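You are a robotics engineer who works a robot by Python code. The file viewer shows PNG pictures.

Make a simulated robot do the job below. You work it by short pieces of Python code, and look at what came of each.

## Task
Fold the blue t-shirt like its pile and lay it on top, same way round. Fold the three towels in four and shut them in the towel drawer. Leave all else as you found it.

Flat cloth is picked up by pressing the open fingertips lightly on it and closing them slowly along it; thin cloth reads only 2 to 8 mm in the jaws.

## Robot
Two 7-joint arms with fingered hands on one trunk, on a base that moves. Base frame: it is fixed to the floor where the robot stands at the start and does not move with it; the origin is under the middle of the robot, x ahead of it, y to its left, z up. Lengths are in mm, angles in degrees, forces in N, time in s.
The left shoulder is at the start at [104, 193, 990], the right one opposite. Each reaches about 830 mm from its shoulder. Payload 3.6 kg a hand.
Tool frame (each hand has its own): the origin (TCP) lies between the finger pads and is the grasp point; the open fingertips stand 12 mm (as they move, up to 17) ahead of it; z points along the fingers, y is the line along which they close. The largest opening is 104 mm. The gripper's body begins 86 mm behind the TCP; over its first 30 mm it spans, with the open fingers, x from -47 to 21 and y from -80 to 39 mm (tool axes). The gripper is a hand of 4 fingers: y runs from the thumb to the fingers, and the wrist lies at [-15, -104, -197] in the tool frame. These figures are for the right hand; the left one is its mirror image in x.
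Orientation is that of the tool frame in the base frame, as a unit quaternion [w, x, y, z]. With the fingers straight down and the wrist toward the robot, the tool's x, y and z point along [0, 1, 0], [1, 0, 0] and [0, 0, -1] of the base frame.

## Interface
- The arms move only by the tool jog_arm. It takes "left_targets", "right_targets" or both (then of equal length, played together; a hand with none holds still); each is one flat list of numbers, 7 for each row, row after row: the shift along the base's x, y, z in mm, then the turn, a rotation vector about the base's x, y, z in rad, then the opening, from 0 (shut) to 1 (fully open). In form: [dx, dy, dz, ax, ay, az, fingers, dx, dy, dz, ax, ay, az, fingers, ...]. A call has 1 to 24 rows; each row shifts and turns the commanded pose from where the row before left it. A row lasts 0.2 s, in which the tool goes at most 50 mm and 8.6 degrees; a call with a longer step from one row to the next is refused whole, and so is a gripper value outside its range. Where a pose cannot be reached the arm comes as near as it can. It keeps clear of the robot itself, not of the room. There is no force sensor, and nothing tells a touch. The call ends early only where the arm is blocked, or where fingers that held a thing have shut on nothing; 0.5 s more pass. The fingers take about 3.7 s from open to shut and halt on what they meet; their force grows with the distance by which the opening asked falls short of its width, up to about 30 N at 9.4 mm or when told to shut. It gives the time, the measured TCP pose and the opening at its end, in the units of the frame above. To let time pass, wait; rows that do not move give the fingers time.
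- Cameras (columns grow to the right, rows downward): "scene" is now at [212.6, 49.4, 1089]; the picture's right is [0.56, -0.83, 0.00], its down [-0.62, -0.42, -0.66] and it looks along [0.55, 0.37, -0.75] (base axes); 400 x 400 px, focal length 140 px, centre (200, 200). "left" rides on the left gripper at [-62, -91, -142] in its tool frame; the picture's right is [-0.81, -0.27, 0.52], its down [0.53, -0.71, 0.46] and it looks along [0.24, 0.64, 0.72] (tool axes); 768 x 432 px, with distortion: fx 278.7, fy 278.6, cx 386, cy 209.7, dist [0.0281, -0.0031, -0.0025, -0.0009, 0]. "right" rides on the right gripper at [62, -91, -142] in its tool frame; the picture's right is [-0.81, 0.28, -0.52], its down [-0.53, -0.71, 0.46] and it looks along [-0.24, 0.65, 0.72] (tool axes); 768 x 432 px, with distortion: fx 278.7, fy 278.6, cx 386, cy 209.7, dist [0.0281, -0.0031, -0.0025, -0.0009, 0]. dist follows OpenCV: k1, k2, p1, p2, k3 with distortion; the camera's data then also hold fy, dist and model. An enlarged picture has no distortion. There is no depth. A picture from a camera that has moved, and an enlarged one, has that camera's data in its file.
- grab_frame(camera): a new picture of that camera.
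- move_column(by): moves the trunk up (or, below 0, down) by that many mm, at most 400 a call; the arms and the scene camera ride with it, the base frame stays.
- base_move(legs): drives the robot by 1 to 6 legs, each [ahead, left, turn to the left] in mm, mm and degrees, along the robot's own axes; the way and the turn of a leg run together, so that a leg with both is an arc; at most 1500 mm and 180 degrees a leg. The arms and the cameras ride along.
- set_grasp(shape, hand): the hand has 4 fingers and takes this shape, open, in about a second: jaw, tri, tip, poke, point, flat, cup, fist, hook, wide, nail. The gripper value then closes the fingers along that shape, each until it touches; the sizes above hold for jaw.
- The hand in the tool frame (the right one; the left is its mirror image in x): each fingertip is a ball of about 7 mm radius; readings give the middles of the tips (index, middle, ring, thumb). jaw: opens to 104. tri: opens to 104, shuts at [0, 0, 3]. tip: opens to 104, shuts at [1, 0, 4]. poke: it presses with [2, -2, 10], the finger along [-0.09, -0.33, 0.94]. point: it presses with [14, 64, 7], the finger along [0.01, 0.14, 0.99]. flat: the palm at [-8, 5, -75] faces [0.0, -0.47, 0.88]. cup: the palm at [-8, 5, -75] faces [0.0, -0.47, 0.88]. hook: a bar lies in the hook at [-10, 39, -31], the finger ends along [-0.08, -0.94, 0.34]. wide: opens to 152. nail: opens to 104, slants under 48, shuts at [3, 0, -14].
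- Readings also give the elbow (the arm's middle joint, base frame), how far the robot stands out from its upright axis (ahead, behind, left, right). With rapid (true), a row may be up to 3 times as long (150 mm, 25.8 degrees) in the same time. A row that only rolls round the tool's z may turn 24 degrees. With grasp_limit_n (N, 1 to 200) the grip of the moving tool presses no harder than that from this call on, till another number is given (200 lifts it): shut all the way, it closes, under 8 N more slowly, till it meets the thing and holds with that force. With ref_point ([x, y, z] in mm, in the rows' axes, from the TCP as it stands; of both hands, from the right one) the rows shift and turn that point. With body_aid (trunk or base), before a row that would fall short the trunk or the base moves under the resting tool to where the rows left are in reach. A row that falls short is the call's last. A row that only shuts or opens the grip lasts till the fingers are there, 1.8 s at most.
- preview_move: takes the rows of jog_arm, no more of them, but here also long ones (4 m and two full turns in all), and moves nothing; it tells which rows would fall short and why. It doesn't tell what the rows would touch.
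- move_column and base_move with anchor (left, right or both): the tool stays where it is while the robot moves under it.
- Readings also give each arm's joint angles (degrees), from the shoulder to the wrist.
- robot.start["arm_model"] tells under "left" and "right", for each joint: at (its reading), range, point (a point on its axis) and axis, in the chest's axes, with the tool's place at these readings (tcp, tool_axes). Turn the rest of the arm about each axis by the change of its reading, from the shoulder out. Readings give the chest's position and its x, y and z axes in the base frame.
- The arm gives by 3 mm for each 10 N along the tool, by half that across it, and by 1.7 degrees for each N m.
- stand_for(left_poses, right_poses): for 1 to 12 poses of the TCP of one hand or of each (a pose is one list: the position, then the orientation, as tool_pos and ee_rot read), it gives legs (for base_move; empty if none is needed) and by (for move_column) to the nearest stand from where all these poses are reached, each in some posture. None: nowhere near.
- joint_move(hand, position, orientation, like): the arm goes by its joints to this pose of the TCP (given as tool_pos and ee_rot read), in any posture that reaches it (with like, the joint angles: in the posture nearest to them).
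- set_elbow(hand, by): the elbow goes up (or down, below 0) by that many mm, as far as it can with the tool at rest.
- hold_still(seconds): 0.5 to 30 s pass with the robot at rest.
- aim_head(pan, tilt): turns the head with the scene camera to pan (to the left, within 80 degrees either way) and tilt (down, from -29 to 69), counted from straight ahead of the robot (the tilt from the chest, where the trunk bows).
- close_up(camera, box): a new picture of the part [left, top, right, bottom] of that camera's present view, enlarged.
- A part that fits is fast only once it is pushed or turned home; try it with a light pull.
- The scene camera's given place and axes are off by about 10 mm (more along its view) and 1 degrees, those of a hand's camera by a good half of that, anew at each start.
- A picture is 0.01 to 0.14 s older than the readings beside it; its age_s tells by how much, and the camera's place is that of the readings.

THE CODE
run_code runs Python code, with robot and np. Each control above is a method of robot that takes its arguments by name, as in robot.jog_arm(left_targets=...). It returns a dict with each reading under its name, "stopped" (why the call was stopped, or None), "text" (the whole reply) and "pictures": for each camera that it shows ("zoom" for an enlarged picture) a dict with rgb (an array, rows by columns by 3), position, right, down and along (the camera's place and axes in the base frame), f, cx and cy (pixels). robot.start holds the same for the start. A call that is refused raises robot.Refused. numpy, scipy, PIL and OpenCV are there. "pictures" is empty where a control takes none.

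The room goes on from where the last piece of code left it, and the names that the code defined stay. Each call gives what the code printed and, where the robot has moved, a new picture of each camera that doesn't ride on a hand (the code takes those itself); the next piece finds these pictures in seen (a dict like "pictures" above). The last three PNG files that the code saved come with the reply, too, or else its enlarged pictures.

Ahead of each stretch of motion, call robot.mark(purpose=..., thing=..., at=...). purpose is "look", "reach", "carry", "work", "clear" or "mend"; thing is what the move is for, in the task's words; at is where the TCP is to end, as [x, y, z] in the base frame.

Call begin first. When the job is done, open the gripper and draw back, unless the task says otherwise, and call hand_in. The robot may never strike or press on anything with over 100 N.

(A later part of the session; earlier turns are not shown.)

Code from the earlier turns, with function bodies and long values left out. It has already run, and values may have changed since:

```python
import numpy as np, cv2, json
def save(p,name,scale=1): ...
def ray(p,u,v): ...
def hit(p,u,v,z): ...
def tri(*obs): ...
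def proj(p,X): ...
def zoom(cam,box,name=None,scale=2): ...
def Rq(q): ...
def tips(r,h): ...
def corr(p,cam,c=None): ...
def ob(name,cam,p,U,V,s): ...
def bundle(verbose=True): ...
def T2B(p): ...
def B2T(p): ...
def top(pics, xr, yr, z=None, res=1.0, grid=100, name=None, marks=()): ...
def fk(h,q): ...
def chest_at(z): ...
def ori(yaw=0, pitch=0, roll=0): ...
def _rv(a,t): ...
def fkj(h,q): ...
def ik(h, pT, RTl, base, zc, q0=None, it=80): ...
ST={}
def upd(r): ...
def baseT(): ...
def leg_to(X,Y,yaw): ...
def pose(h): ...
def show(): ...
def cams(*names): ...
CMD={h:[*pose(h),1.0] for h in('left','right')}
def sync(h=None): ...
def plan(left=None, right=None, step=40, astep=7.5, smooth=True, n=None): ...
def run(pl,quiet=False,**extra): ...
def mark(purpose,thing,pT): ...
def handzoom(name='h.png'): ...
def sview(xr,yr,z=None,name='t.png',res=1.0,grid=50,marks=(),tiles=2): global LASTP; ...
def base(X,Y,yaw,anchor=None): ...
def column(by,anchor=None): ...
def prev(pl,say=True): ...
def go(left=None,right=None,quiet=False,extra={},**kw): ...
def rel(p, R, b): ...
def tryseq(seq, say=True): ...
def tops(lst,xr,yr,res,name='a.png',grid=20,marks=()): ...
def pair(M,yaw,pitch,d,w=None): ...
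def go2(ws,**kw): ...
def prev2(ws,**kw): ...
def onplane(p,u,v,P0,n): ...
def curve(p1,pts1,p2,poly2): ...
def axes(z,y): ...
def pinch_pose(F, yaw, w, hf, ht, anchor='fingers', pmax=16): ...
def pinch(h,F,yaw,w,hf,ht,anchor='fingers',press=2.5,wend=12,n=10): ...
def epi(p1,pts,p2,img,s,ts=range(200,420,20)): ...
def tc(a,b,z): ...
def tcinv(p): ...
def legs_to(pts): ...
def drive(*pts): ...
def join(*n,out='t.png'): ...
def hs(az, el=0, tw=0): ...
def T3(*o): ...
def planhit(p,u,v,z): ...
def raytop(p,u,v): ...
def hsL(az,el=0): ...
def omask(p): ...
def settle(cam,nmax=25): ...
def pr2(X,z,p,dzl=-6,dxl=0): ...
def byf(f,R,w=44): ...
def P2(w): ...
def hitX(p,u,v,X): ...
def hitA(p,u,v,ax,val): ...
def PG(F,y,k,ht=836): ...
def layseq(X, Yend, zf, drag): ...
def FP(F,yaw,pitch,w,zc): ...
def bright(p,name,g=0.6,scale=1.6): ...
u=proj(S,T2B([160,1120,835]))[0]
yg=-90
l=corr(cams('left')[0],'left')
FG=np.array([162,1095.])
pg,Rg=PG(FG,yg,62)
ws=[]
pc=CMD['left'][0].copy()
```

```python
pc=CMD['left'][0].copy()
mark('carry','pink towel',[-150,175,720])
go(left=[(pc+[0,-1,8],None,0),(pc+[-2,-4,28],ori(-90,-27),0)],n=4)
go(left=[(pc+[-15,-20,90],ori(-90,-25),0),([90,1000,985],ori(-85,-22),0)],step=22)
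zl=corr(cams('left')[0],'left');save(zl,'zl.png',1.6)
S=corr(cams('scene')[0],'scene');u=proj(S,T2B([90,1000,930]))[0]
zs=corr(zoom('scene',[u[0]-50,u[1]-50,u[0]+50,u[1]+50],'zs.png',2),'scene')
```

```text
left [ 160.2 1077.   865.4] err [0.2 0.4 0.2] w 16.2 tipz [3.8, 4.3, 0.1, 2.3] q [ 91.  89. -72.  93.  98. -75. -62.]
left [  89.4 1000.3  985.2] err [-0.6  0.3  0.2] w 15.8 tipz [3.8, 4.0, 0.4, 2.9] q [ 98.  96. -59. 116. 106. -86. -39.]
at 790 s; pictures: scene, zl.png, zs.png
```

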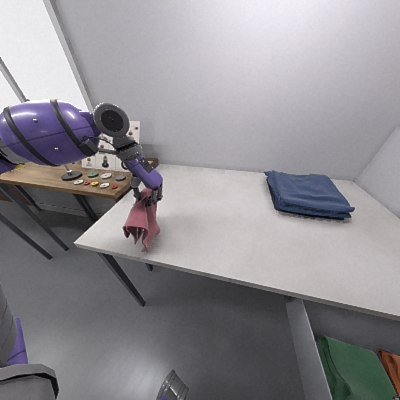

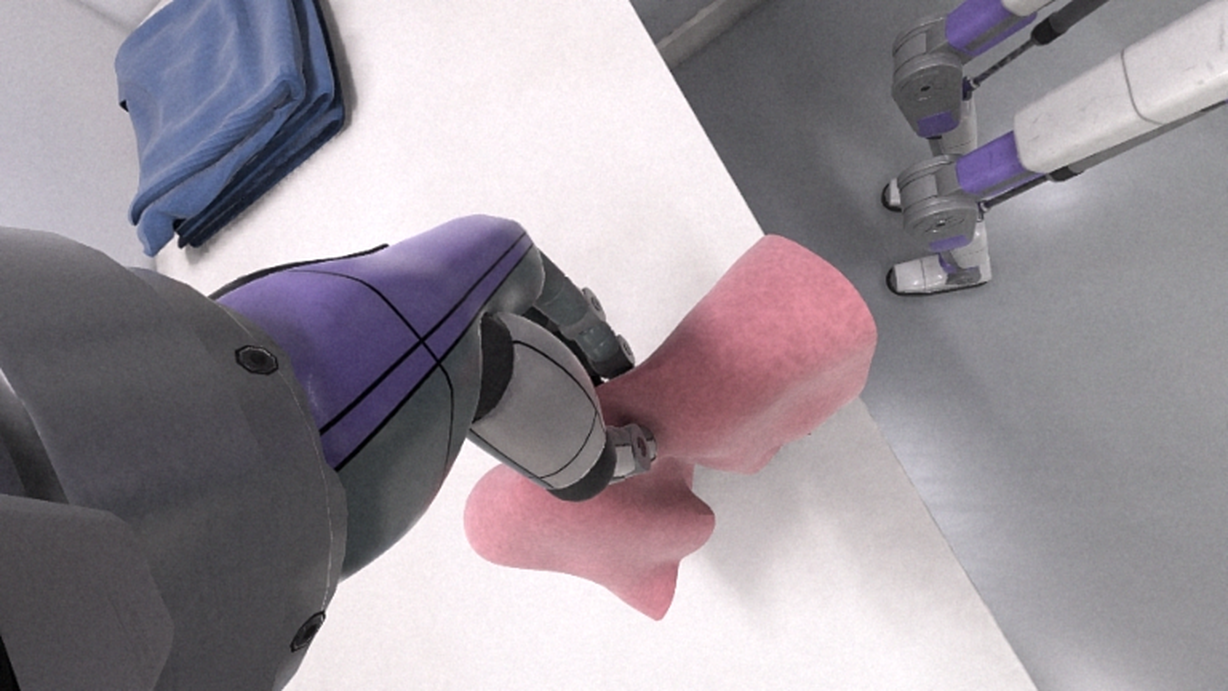

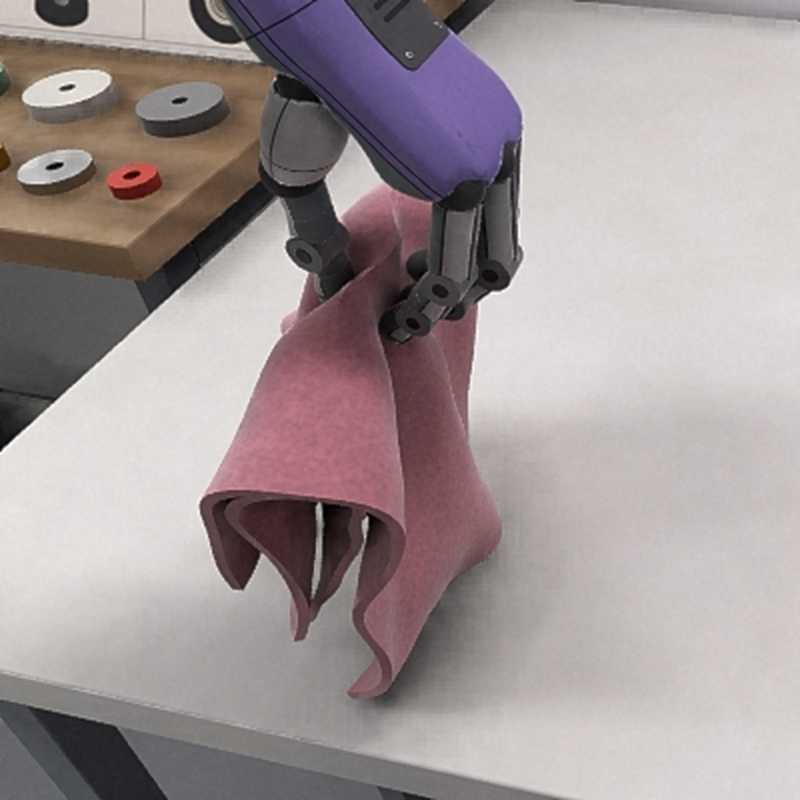

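```python
b1=(-440,735,-66)
pq,Rq_=rel([-135,430,995],ori(-92,-22),b1);print(pq)
LAY=[([-152,385,900],ori(-94,-24)),([-152,380,858],ori(-94,-25)),([-152,335,848],ori(-94,-27)),([-152,290,830],ori(-94,-28)),([-152,245,800],ori(-94,-28)),([-152,208,762],ori(-94,-26)),([-152,184,733],ori(-94,-20)),([-152,170,716],ori(-94,-13))]
ok=tryseq([(b1,([-135,430,995],ori(-92,-22)),None)]+[(b1,s,None) for s in LAY])
if ok:
    mark('carry','pink towel',[-152,170,716])
    go(left=[([65,900,998],ori(-70,-22),0),(pq,Rq_,0)],step=36)
    drive(b1)
    upd(robot.aim_head(pan=10,tilt=45))
    zl=corr(cams('left')[0],'left');save(zl,'zl.png',1.6)
    save(cams('scene')[0],'s.png',2)
```

```text
[ 29.46888245 748.33471888 995.        ]
every row is in reach
left [ 29.2 748.6 995.2] err [-0.3  0.3  0.2] w 12.5 tipz [4.6, 3.4, 1.4, 1.5] q [111.  54. -65. 127.  86. -97.  44.]
left [-136.4  430.7  995.2] y [-0.04 -0.93 -0.38] z [ 0.01  0.38 -0.93] w 10.2 q [111.  54. -65. 127.  86. -97.  44.] el [  67.  654. 1129.]
right [-502.8  326.2  878.9] y [ 0.85 -0.25  0.47] z [ 0.45 -0.13 -0.88] w 28.8 q [ 38. 106. -56. 134.  53.  20.  10.] el [-860.  458. 1214.]
base [-436.7  736.2  -66. ] chest z 1156.9 t 795.1
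None [480.0, 260.0, 500.0, 570.0]
at 797 s; pictures: scene, zl.png, s.png
```

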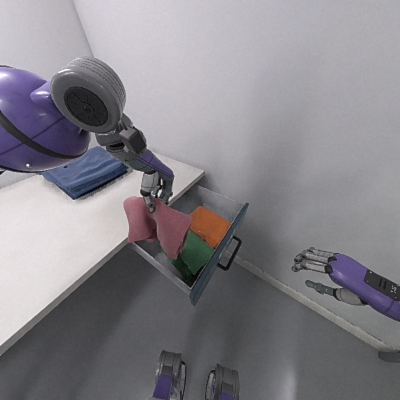

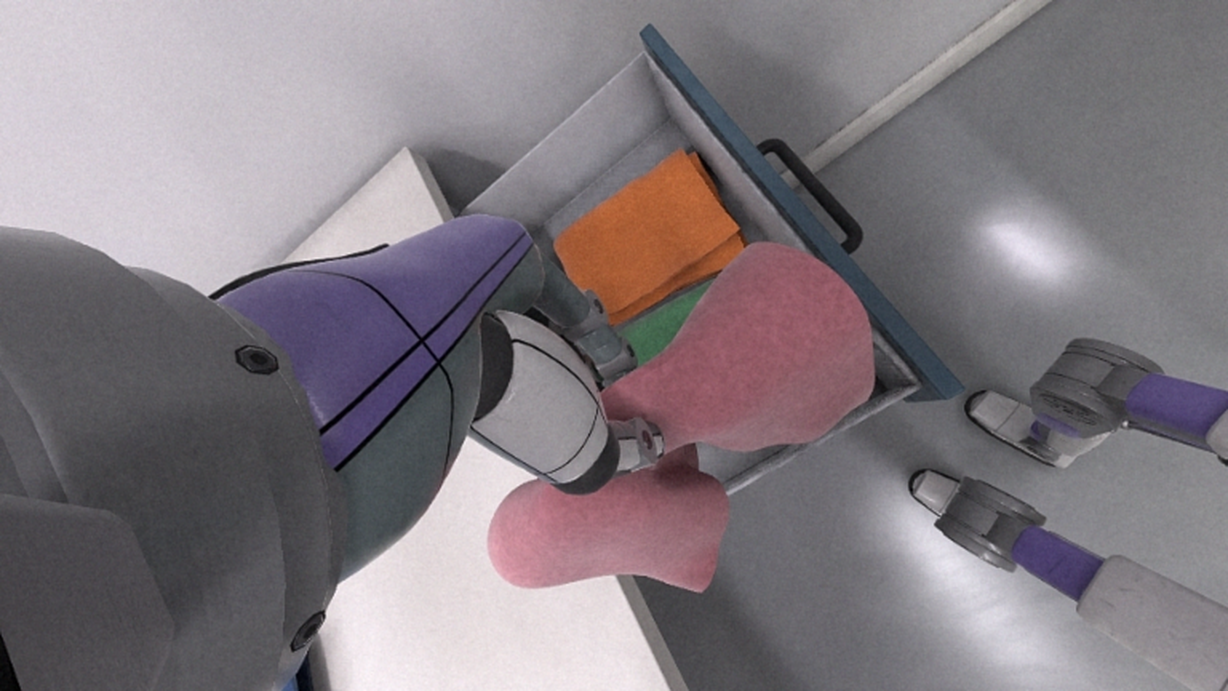

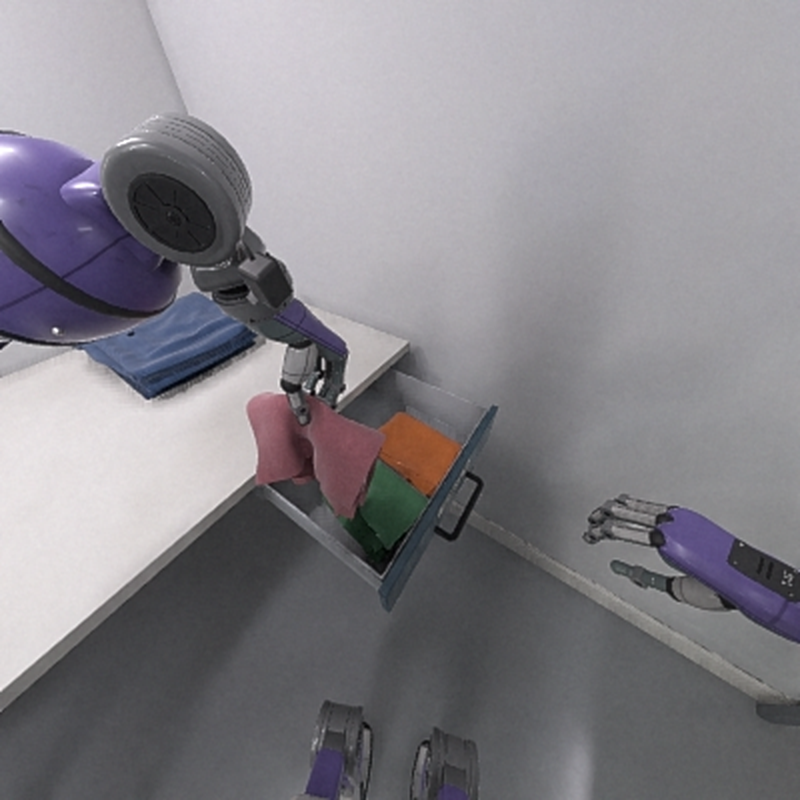

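```python
go(left=[([-148,400,935],ori(-93,-23),0)]+[(p,R,0) for p,R in LAY[1:5]],step=28)
zl=corr(zoom('left',[220,100,680,432],'zl.png',1.6),'left')
S=corr(cams('scene')[0],'scene');u=proj(S,T2B([-150,280,740]))[0]
zs=corr(zoom('scene',[u[0]-50,u[1]-50,u[0]+50,u[1]+50],'zs.png',2),'scene')
```

```text
left [-152.7  244.8  800.6] err [-0.7 -0.2  0.6] w 10.0 tipz [4.0, 4.2, 0.8, 3.2] q [ 99.  20. -78.  70.  67. -79.  21.]
at 801 s; pictures: scene, zl.png, zs.png
```

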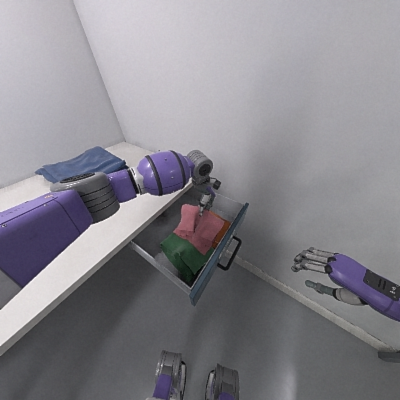

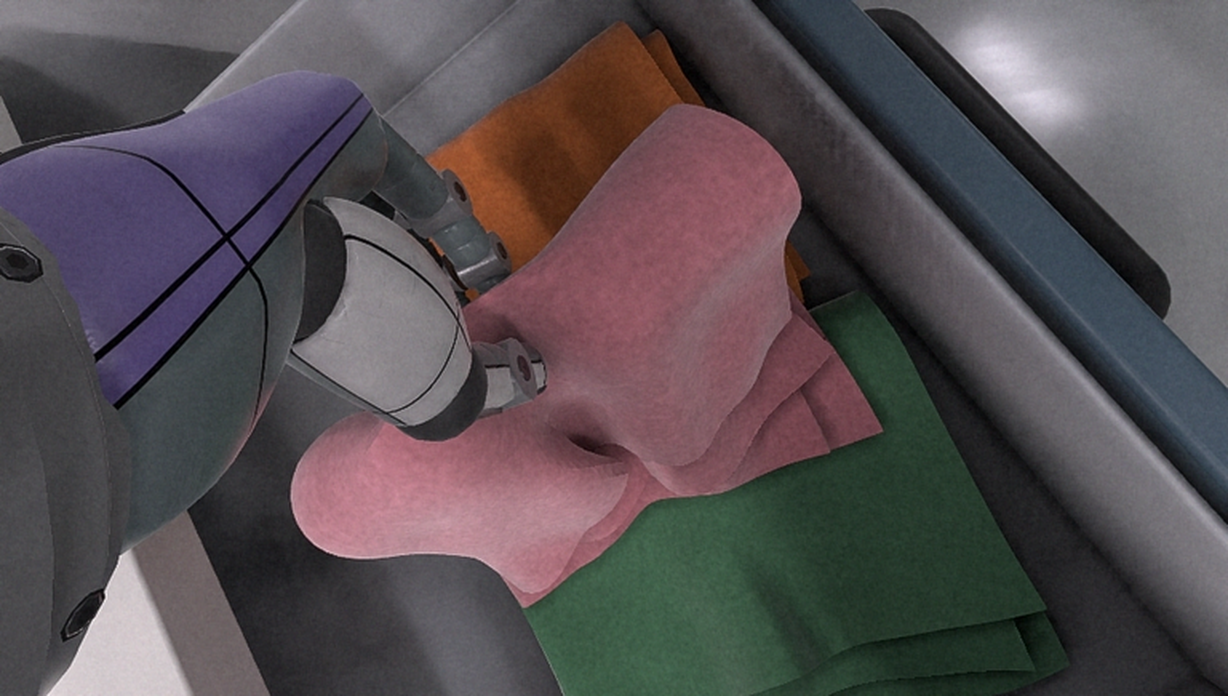

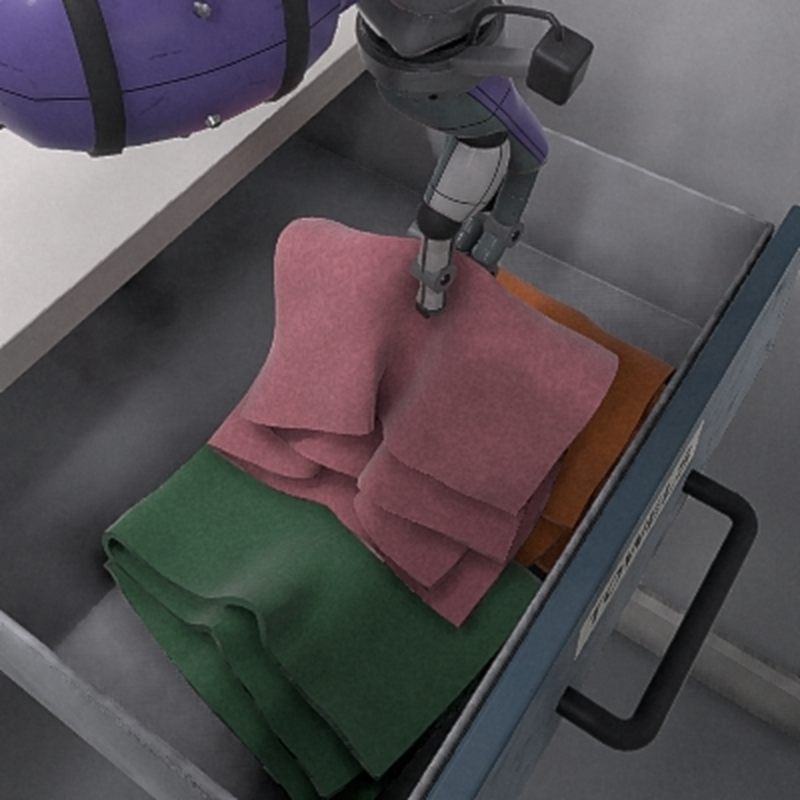

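```python
go(left=[(p,R,0) for p,R in LAY[5:]],n=9)
zl=corr(zoom('left',[220,100,680,432],'zl.png',1.6),'left')
u=proj(S,T2B([-150,240,720]))[0]
zs=corr(zoom('scene',[u[0]-45,u[1]-45,u[0]+45,u[1]+45],'zs.png',2),'scene')
```

```text
left [-152.3  169.4  715.7] err [-0.3 -0.6 -0.3] w 10.0 tipz [5.1, 4.2, 0.8, 2.0] q [ 93.  10. -80.  48.  62. -53.  12.]
at 804 s; pictures: scene, zl.png, zs.png
```

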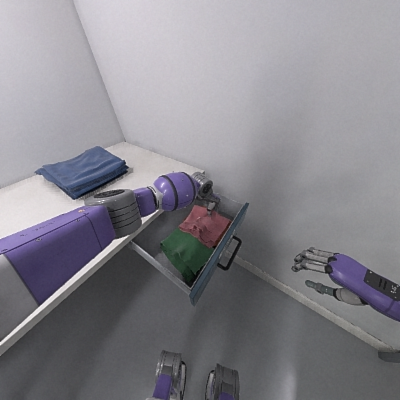

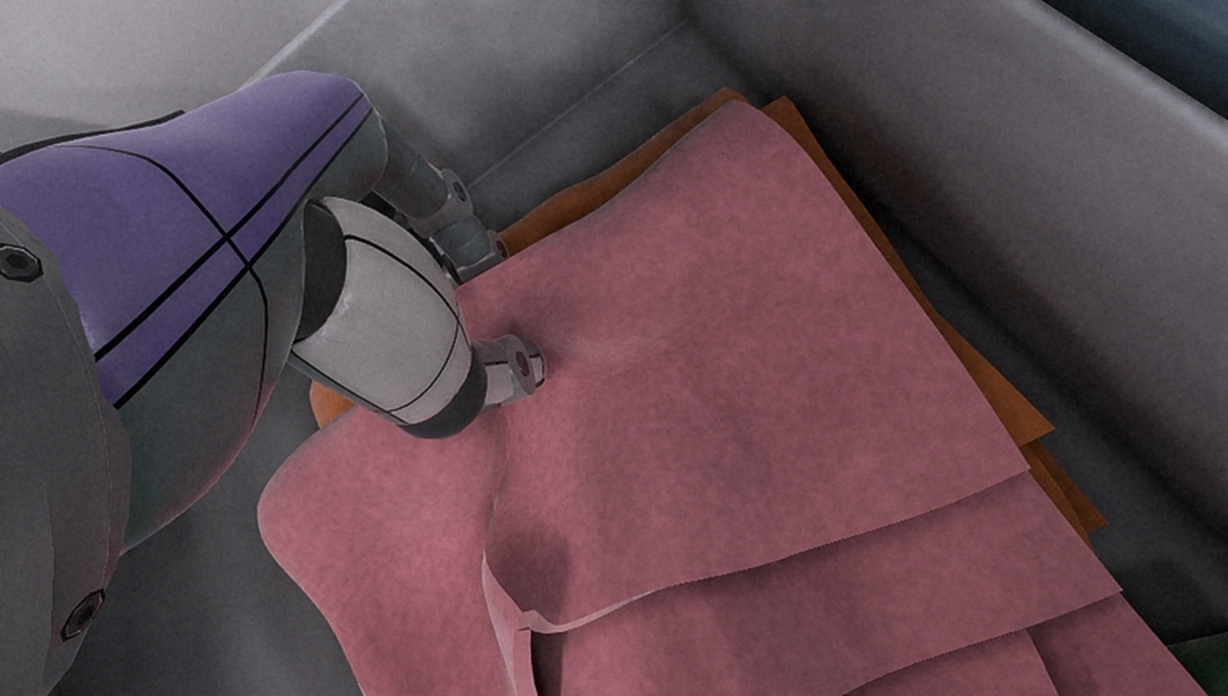

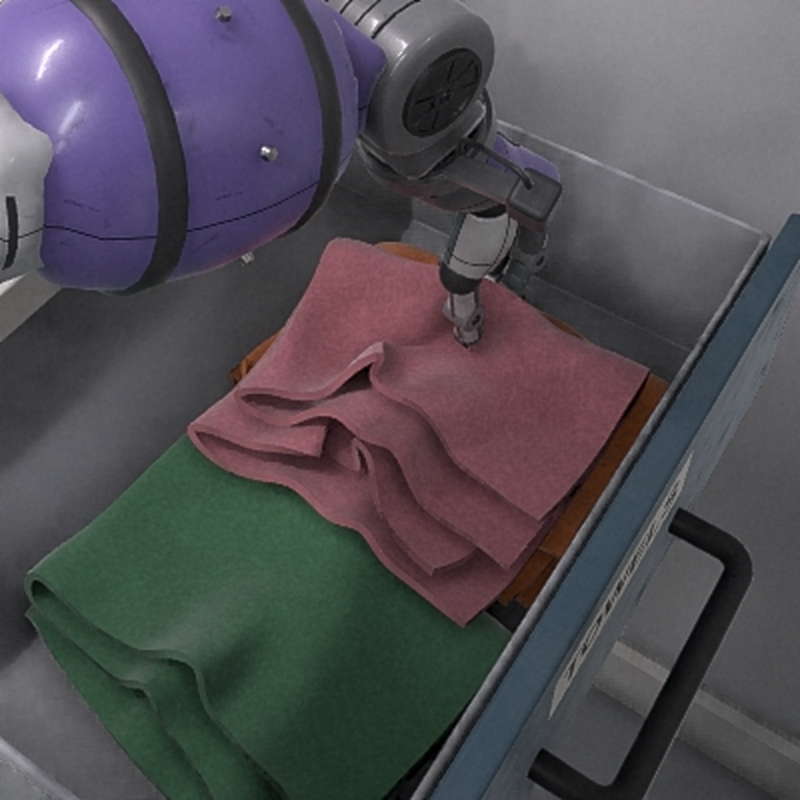

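```python
mark('clear','pink towel',[-152,240,800])
go(left=[([-152,167,718],ori(-94,-10),20),([-152,166,724],ori(-94,-5),34)],n=6,smooth=False,quiet=True)
go(left=[([-152,166,745],ori(-94,-3),42),([-154,185,775],ori(-94,-2),46),([-160,250,800],ori(-92,0),50)],step=26)
L=corr(cams('left')[0],'left')
zl=corr(zoom('left',[280,130,700,432],'zl.png',1.6),'left')
zs=corr(zoom('scene',[u[0]-40,u[1]-40,u[0]+40,u[1]+40],'zs.png',2.4),'scene')
top([L],(-290,-20),(80,400),z=705,res=0.35,grid=20,name='t1.png');
```

```text
left [-159.9  250.3  800. ] err [0.1 0.3 0. ] w 48.8 tipz [4.5, 3.8, -0.3, 3.4] q [ 89.  37. -77. 100.  41. -59.  42.]
at 806 s; pictures: scene, zl.png, zs.png, t1.png
```

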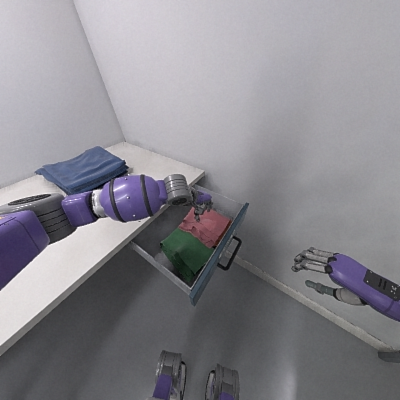

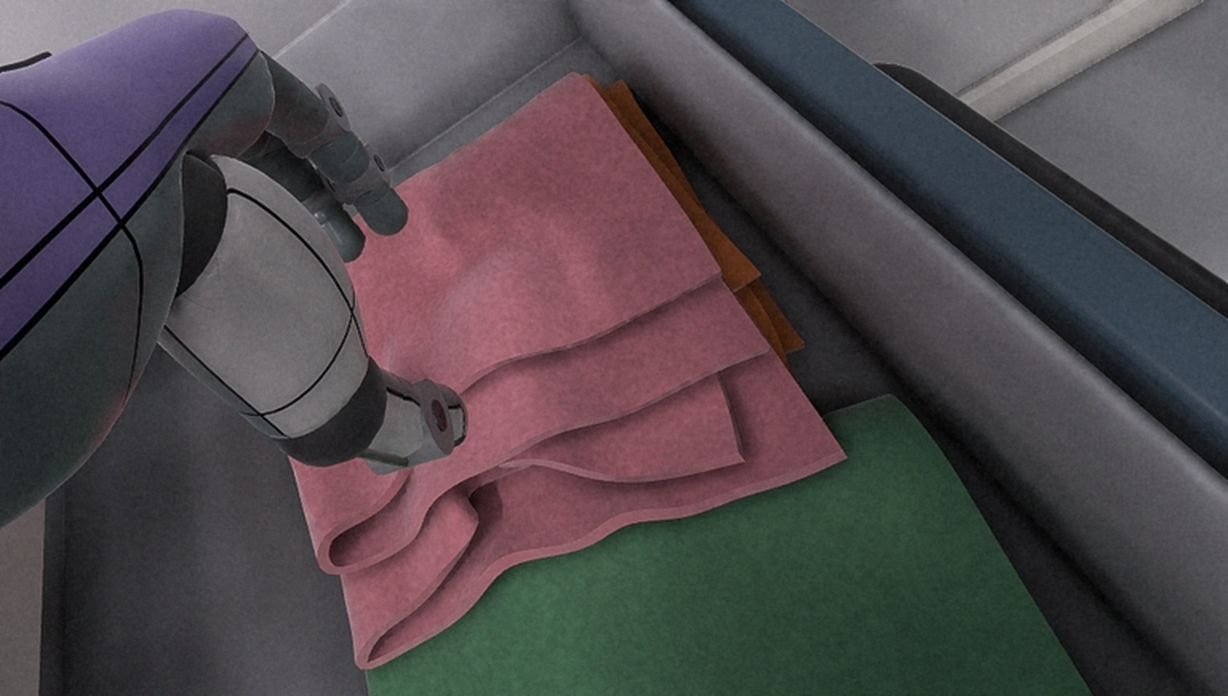

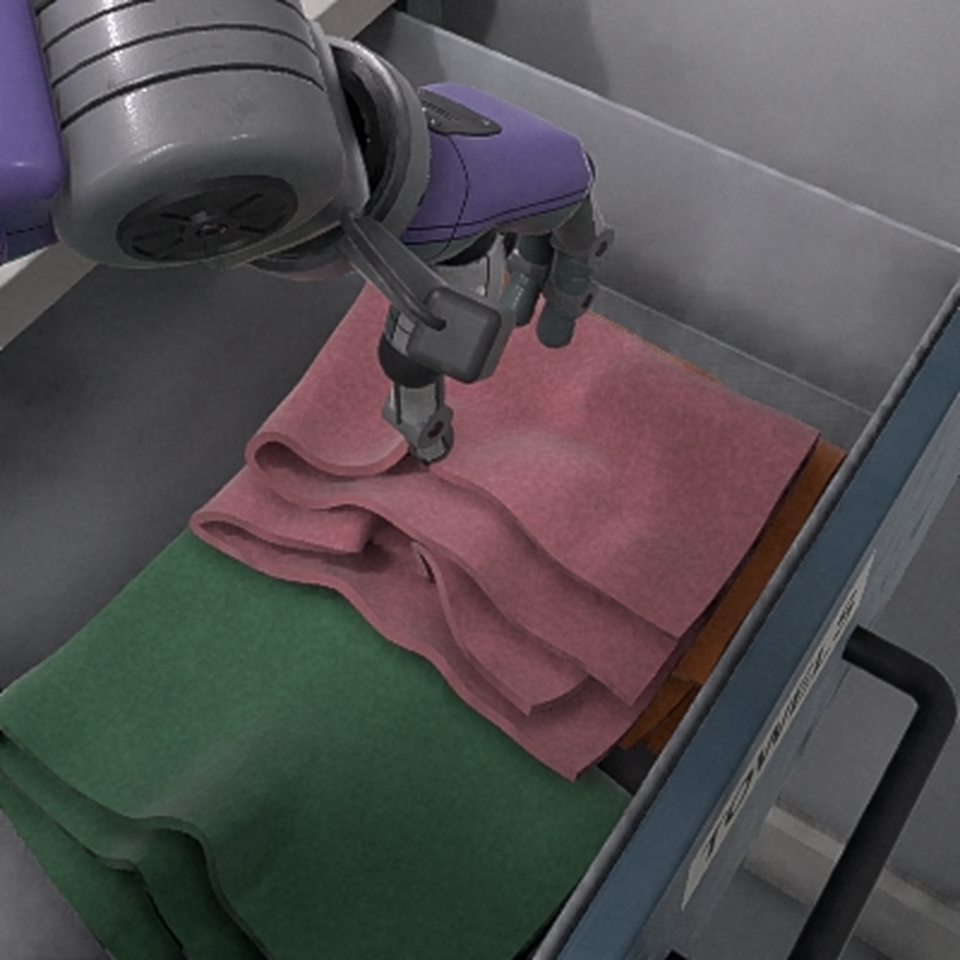

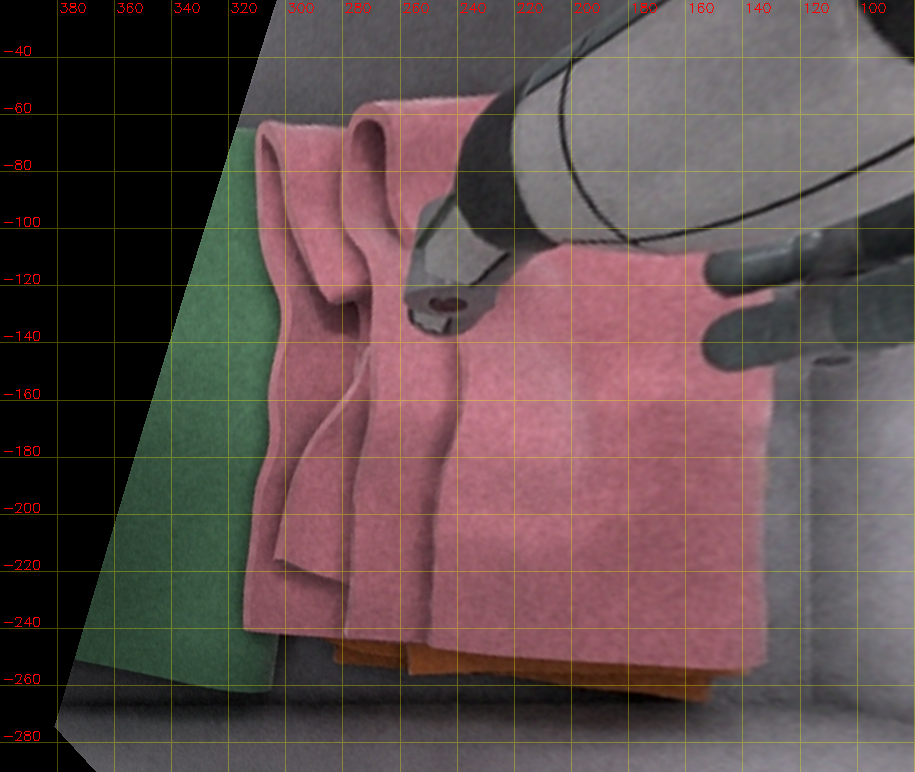

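```python
pairs={'top corner':((721,271),(677,635)),'2nd corner':((771,347),(630,702)),'3rd corner':((744,457),(529,708)),'bottom corner':((847,456),(576,778)),'3rd kink':((478,522),(362,548)),'top loop':((322,550),(251,452)),'low loop':((362,662),(194,521)),'fold':((577,73),(820,434))}
for k,(a,b) in pairs.items(): print(k,T3((zl,a[0],a[1],1.6),(zs,b[0],b[1],2.4)))
u2=proj(L,T2B([-170,270,712]))[0]
z1=corr(zoom('left',[u2[0]-75,u2[1]-55,u2[0]+95,u2[1]+45],'z1.png',1.6),'left')
u2=proj(S,T2B([-160,270,712]))[0]
z2=corr(zoom('scene',[u2[0]-20,u2[1]-20,u2[0]+20,u2[1]+20],'z2.png',2.4),'scene')
```

```text
top corner (array([-245.,  253.,  715.]), [0.8, 0.8])
2nd corner (array([-242.,  280.,  705.]), [1.5, 1.5])
3rd corner (array([-215.,  305.,  710.]), [1.2, 1.2])
bottom corner (array([-241.,  314.,  702.]), [0.7, 0.7])
3rd kink (array([-127.,  286.,  710.]), [0.3, 0.3])
top loop (array([-52., 263., 691.]), [1.4, 1.4])
low loop (array([-59., 306., 697.]), [0.4, 0.4])
fold (array([-250.,  151.,  725.]), [0.1, 0.1])
at 806 s; pictures: z1.png, z2.png
```

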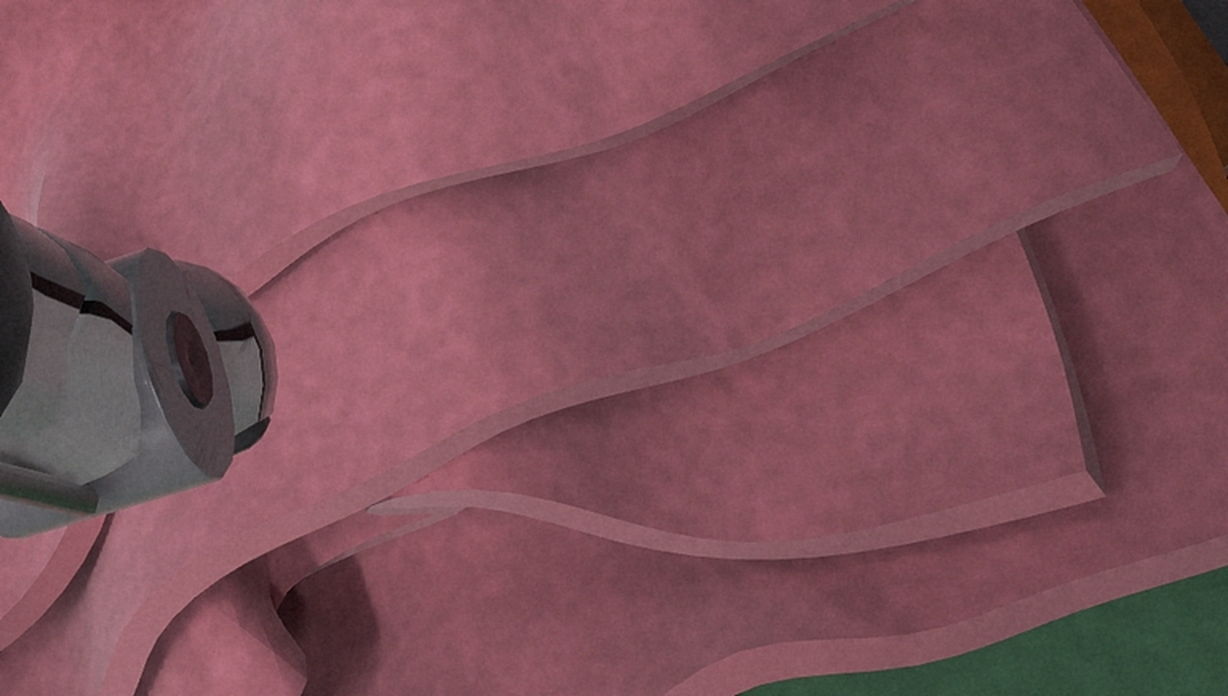

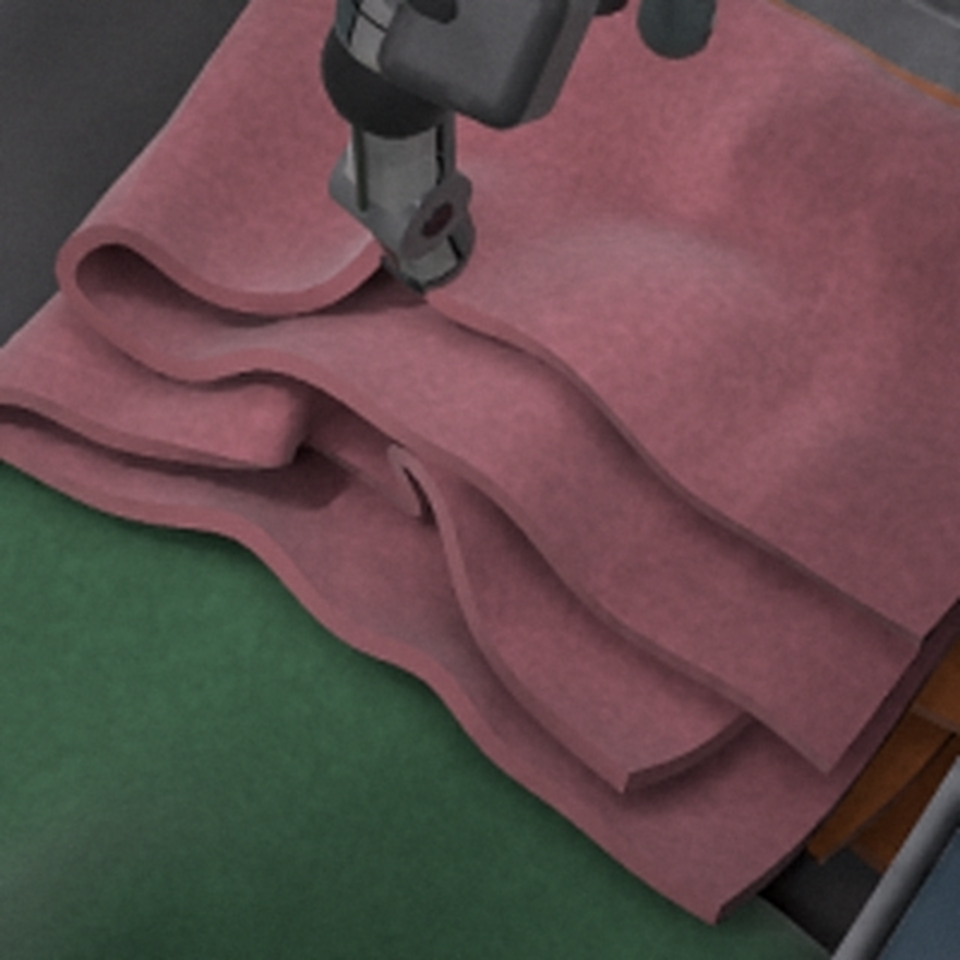

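```python
def cv_(a,b): return curve(z1,np.array(a)/1.6,z2,np.array(b)/2.4).astype(int).tolist()
print('top',cv_([(900,2),(750,75),(620,138),(500,168),(390,198),(300,240),(255,283)],[(922,637),(820,573),(700,500),(640,440),(560,355),(500,320),(430,292)]))
print('2nd',cv_([(1180,155),(1020,220),(880,287),(740,352),(600,382),(500,415),(400,465),(250,548),(150,610)],[(830,760),(750,705),(640,640),(570,570),(500,490),(420,440),(340,385),(270,352),(200,360)]))
print('3rd',cv_([(1087,472),(950,515),(780,545),(650,532),(550,500),(470,492),(385,500)],[(627,775),(540,700),(480,620),(450,530),(425,470),(405,447)]))
print('bottom',cv_([(1220,540),(1000,600),(880,635),(740,650)],[(716,905),(640,850),(500,750),(430,670),(330,610),(240,520)]))
```

```text
top [[-229, 250, 707], [-209, 247, 704], [-191, 246, 705], [-176, 243, 708], [-163, 242, 714], [-152, 243, 720], [-147, 249, 729]]
2nd [[-242, 279, 706], [-226, 274, 696], [-208, 274, 696], [-190, 274, 702], [-174, 270, 704], [-164, 271, 714], [-150, 271, 714], [-131, 273, 721], [-116, 273, 720]]
3rd [[-215, 302, 707], [-201, 299, 701], [-183, 294, 702], [-169, 285, 694], [-159, 276, 689], [-153, 273, 700], [-146, 273, 711]]
bottom [[-223, 311, 701], [-200, 307, 693], [-187, 304, 691], [-172, 299, 690]]
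at 806 s; pictures: none, as the robot has not moved
```

```python
def TP(F,yaw,pitch,w,zc):
    R=ori(yaw,pitch);return np.array([F[0],F[1],zc])-R@np.array([0,-(w+14)/2,3.]),R
p,R=TP((-188,288),-100,20,66,703.5)
print(p)
mark('mend','pink towel',p+[-24,9,0])
go(left=[(p+[0,0,35],R,66),(p,R,66)],step=22)
print(B2T(tips(ST,'left')).round(1))
z0=corr(zoom('scene',[u2[0]-24,u2[1]-22,u2[0]+24,u2[1]+26],'z0.png',2),'scene')
go(left=[(p+[-22,8,0.5],R,66)],n=5)
z2=corr(zoom('scene',[u2[0]-24,u2[1]-22,u2[0]+24,u2[1]+26],'z2.png',2),'scene')
zl=corr(zoom('left',[280,130,700,432],'zl.png',1.6),'left')
```

```text
[-194.34886292  251.99380913  719.9998836 ]
left [-194.3  252.1  719.5] err [ 0.   0.1 -0.5] w 66.0 tipz [4.2, 3.6, 0.2, 3.2] q [ 69.  37. -75.  97.   6. -31.  52.]
[[-207.2  214.5  729.3]
 [-190.9  211.6  729.9]
 [-174.   209.1  733.4]
 [-186.3  288.4  702.6]]
left [-216.6  259.7  720.7] err [-0.2 -0.3  0.2] w 66.0 tipz [4.2, 3.6, 0.2, 3.7] q [ 67.  36. -74. 100.   3. -35.  53.]
at 809 s; pictures: scene, z0.png, z2.png, zl.png
```

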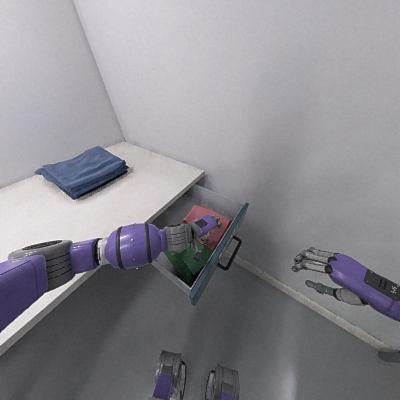

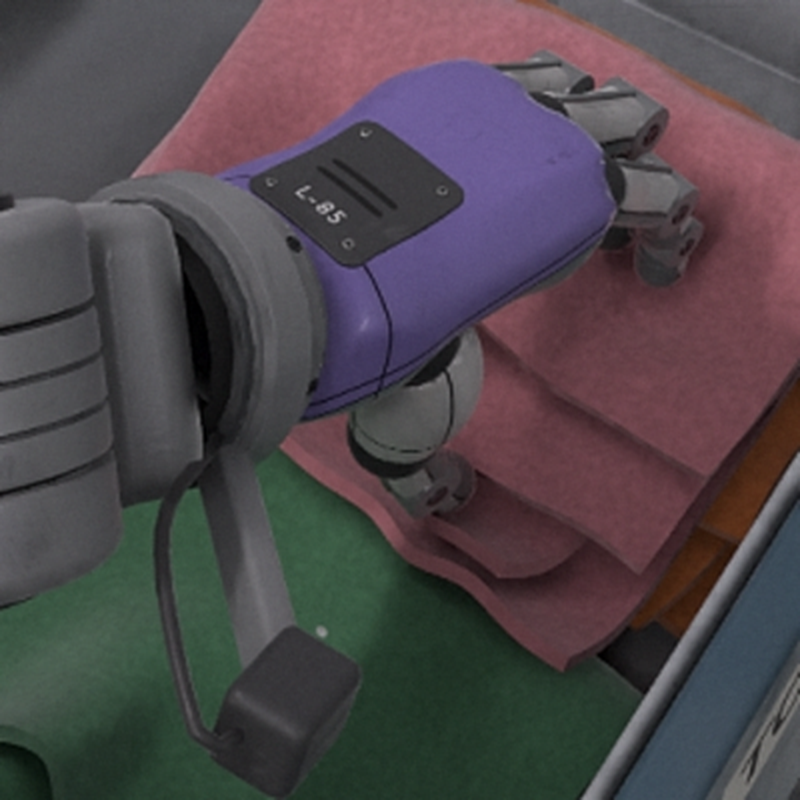

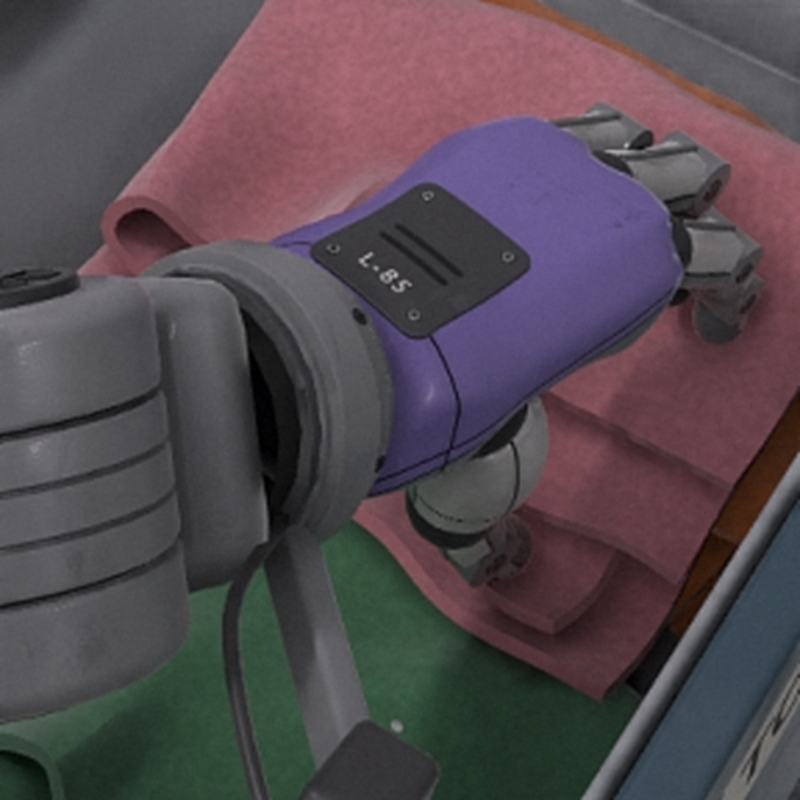

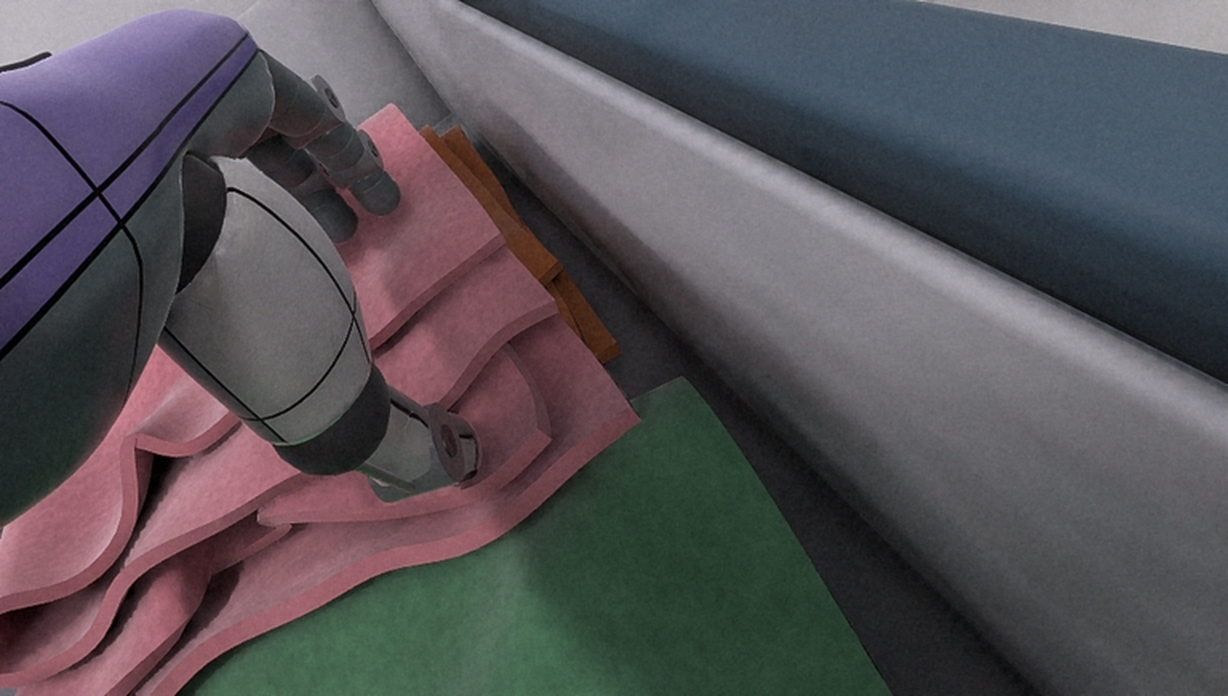

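```python
pc=CMD['left'][0].copy()
p,R=pinch_pose((-180,215),-94,42,712,708)
mark('mend','pink towel',p)
go(left=[(pc+[3,0,18],ori(-99,16),60),(p+[0,0,30],R,42)],n=6)
L=corr(cams('left')[0],'left');S=corr(cams('scene')[0],'scene')
z1=corr(zoom('left',[320,160,620,380],'z1.png',1.6),'left')
u2=proj(S,T2B([-180,260,712]))[0]
z2=corr(zoom('scene',[u2[0]-24,u2[1]-24,u2[0]+24,u2[1]+24],'z2.png',2.2),'scene')
top([L],(-290,-20),(120,400),z=710,res=0.35,grid=20,name='t1.png');
print(B2T(tips(ST,'left')).round(1))
```

```text
left [-178.2  243.7  749.9] err [-0.2  0.5 -0.3] w 41.0 tipz [4.3, 4.1, 0.6, 2.8] q [ 82.  34. -78.  97.  29. -49.  46.]
[[-185.6  216.7  748.3]
 [-169.7  214.   748.6]
 [-152.3  213.6  752. ]
 [-176.8  269.3  744.6]]
at 811 s; pictures: scene, z1.png, z2.png, t1.png
```

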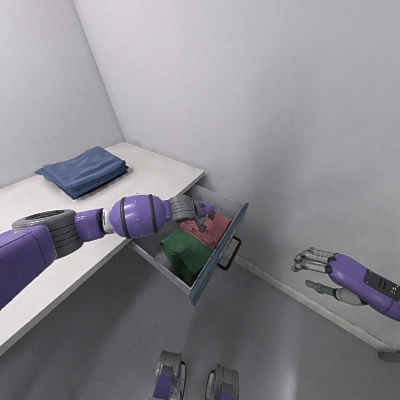

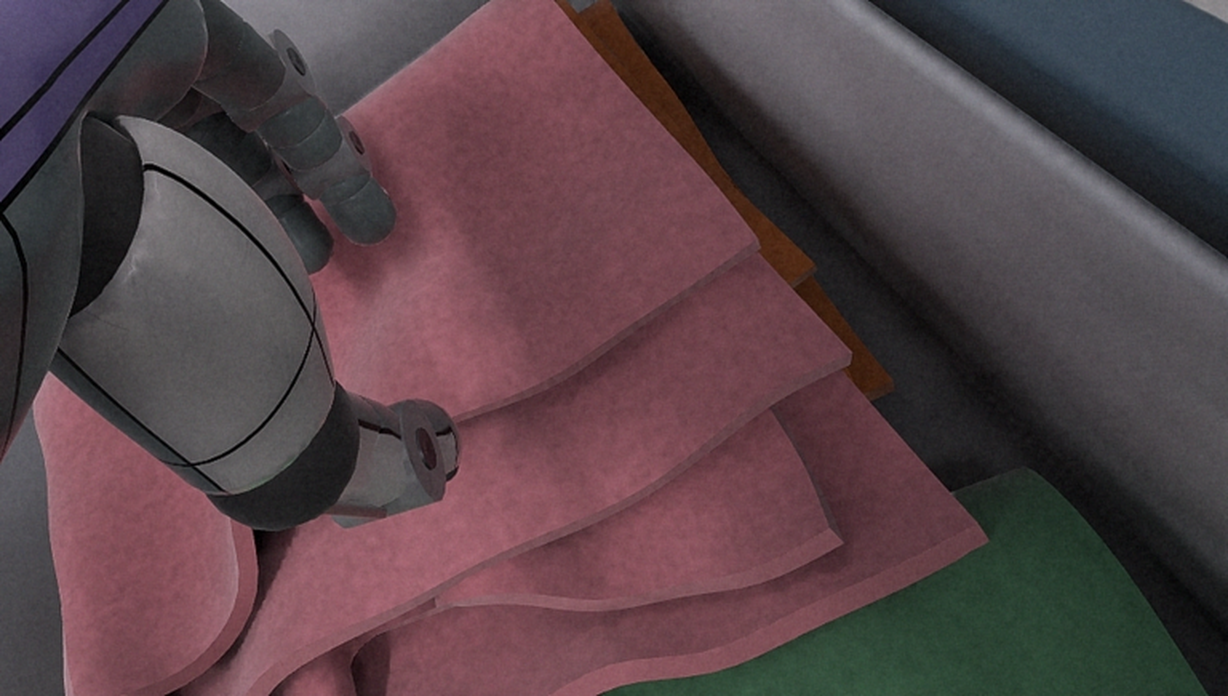

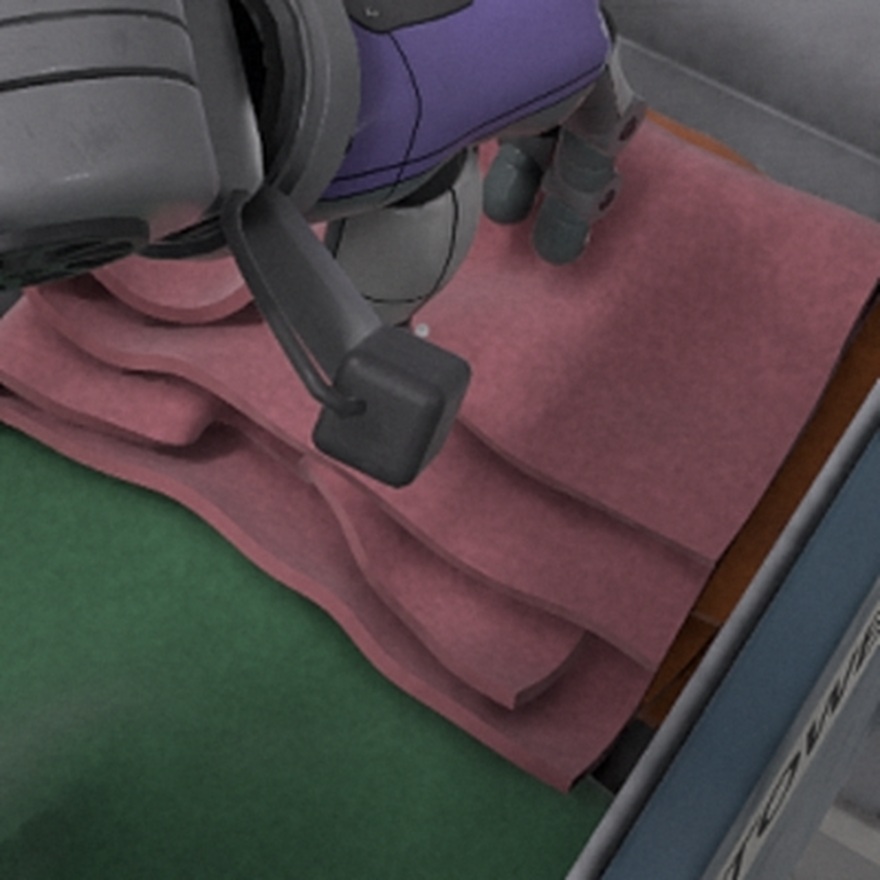

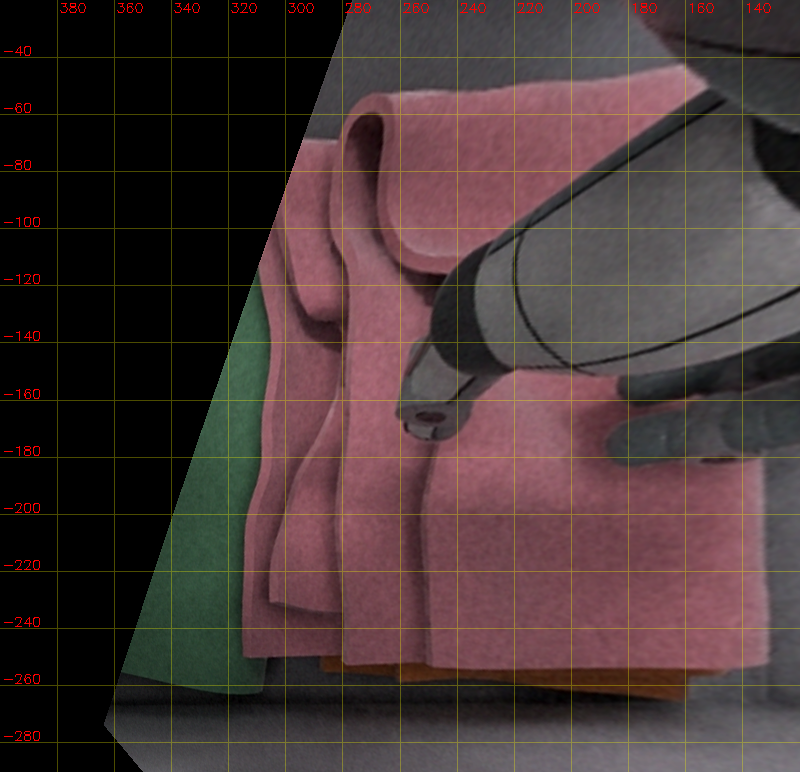

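```python
F=(-182,217);hf,ht=707.5,707;yw=-92
p,R=pinch_pose(F,yw,38,hf,ht)
go(left=[(p+[0,0,10],R,38),(p-[0,0,3],R,38)],n=4)
print(B2T(tips(ST,'left')).round(1))
z0=corr(zoom('left',[320,160,560,350],'z0.png',1.3),'left')
ws=[]
for k in (32,26,20):
    p,R=pinch_pose(F,yw,k,hf,ht);ws.append((p-[0,0,3],R,k))
go(left=ws,n=7,smooth=False,extra=dict(grasp_limit_n=200))
print(B2T(tips(ST,'left')).round(1))
z1=corr(zoom('left',[320,160,560,350],'z1.png',1.6),'left')
```

```text
left [-180.9  242.8  714.3] err [ 0.2 -0.3 -0.2] w 38.8 tipz [4.4, 3.8, -0.2, 2.8] q [ 80.  30. -79.  90.  29. -49.  45.]
[[-187.9  217.8  710.9]
 [-170.8  216.3  711.5]
 [-154.3  215.2  715.5]
 [-180.3  270.1  710.4]]
left [-181.4  233.7  714.2] err [-0.  -0.5 -0.3] w 20.0 tipz [3.7, 3.2, 0.4, 2.5] q [ 80.  30. -79.  88.  28. -48.  45.]
[[-188.1  217.9  711.4]
 [-170.5  216.2  712. ]
 [-154.9  215.1  714.9]
 [-180.7  252.9  710.6]]
at 814 s; pictures: scene, z0.png, z1.png
```

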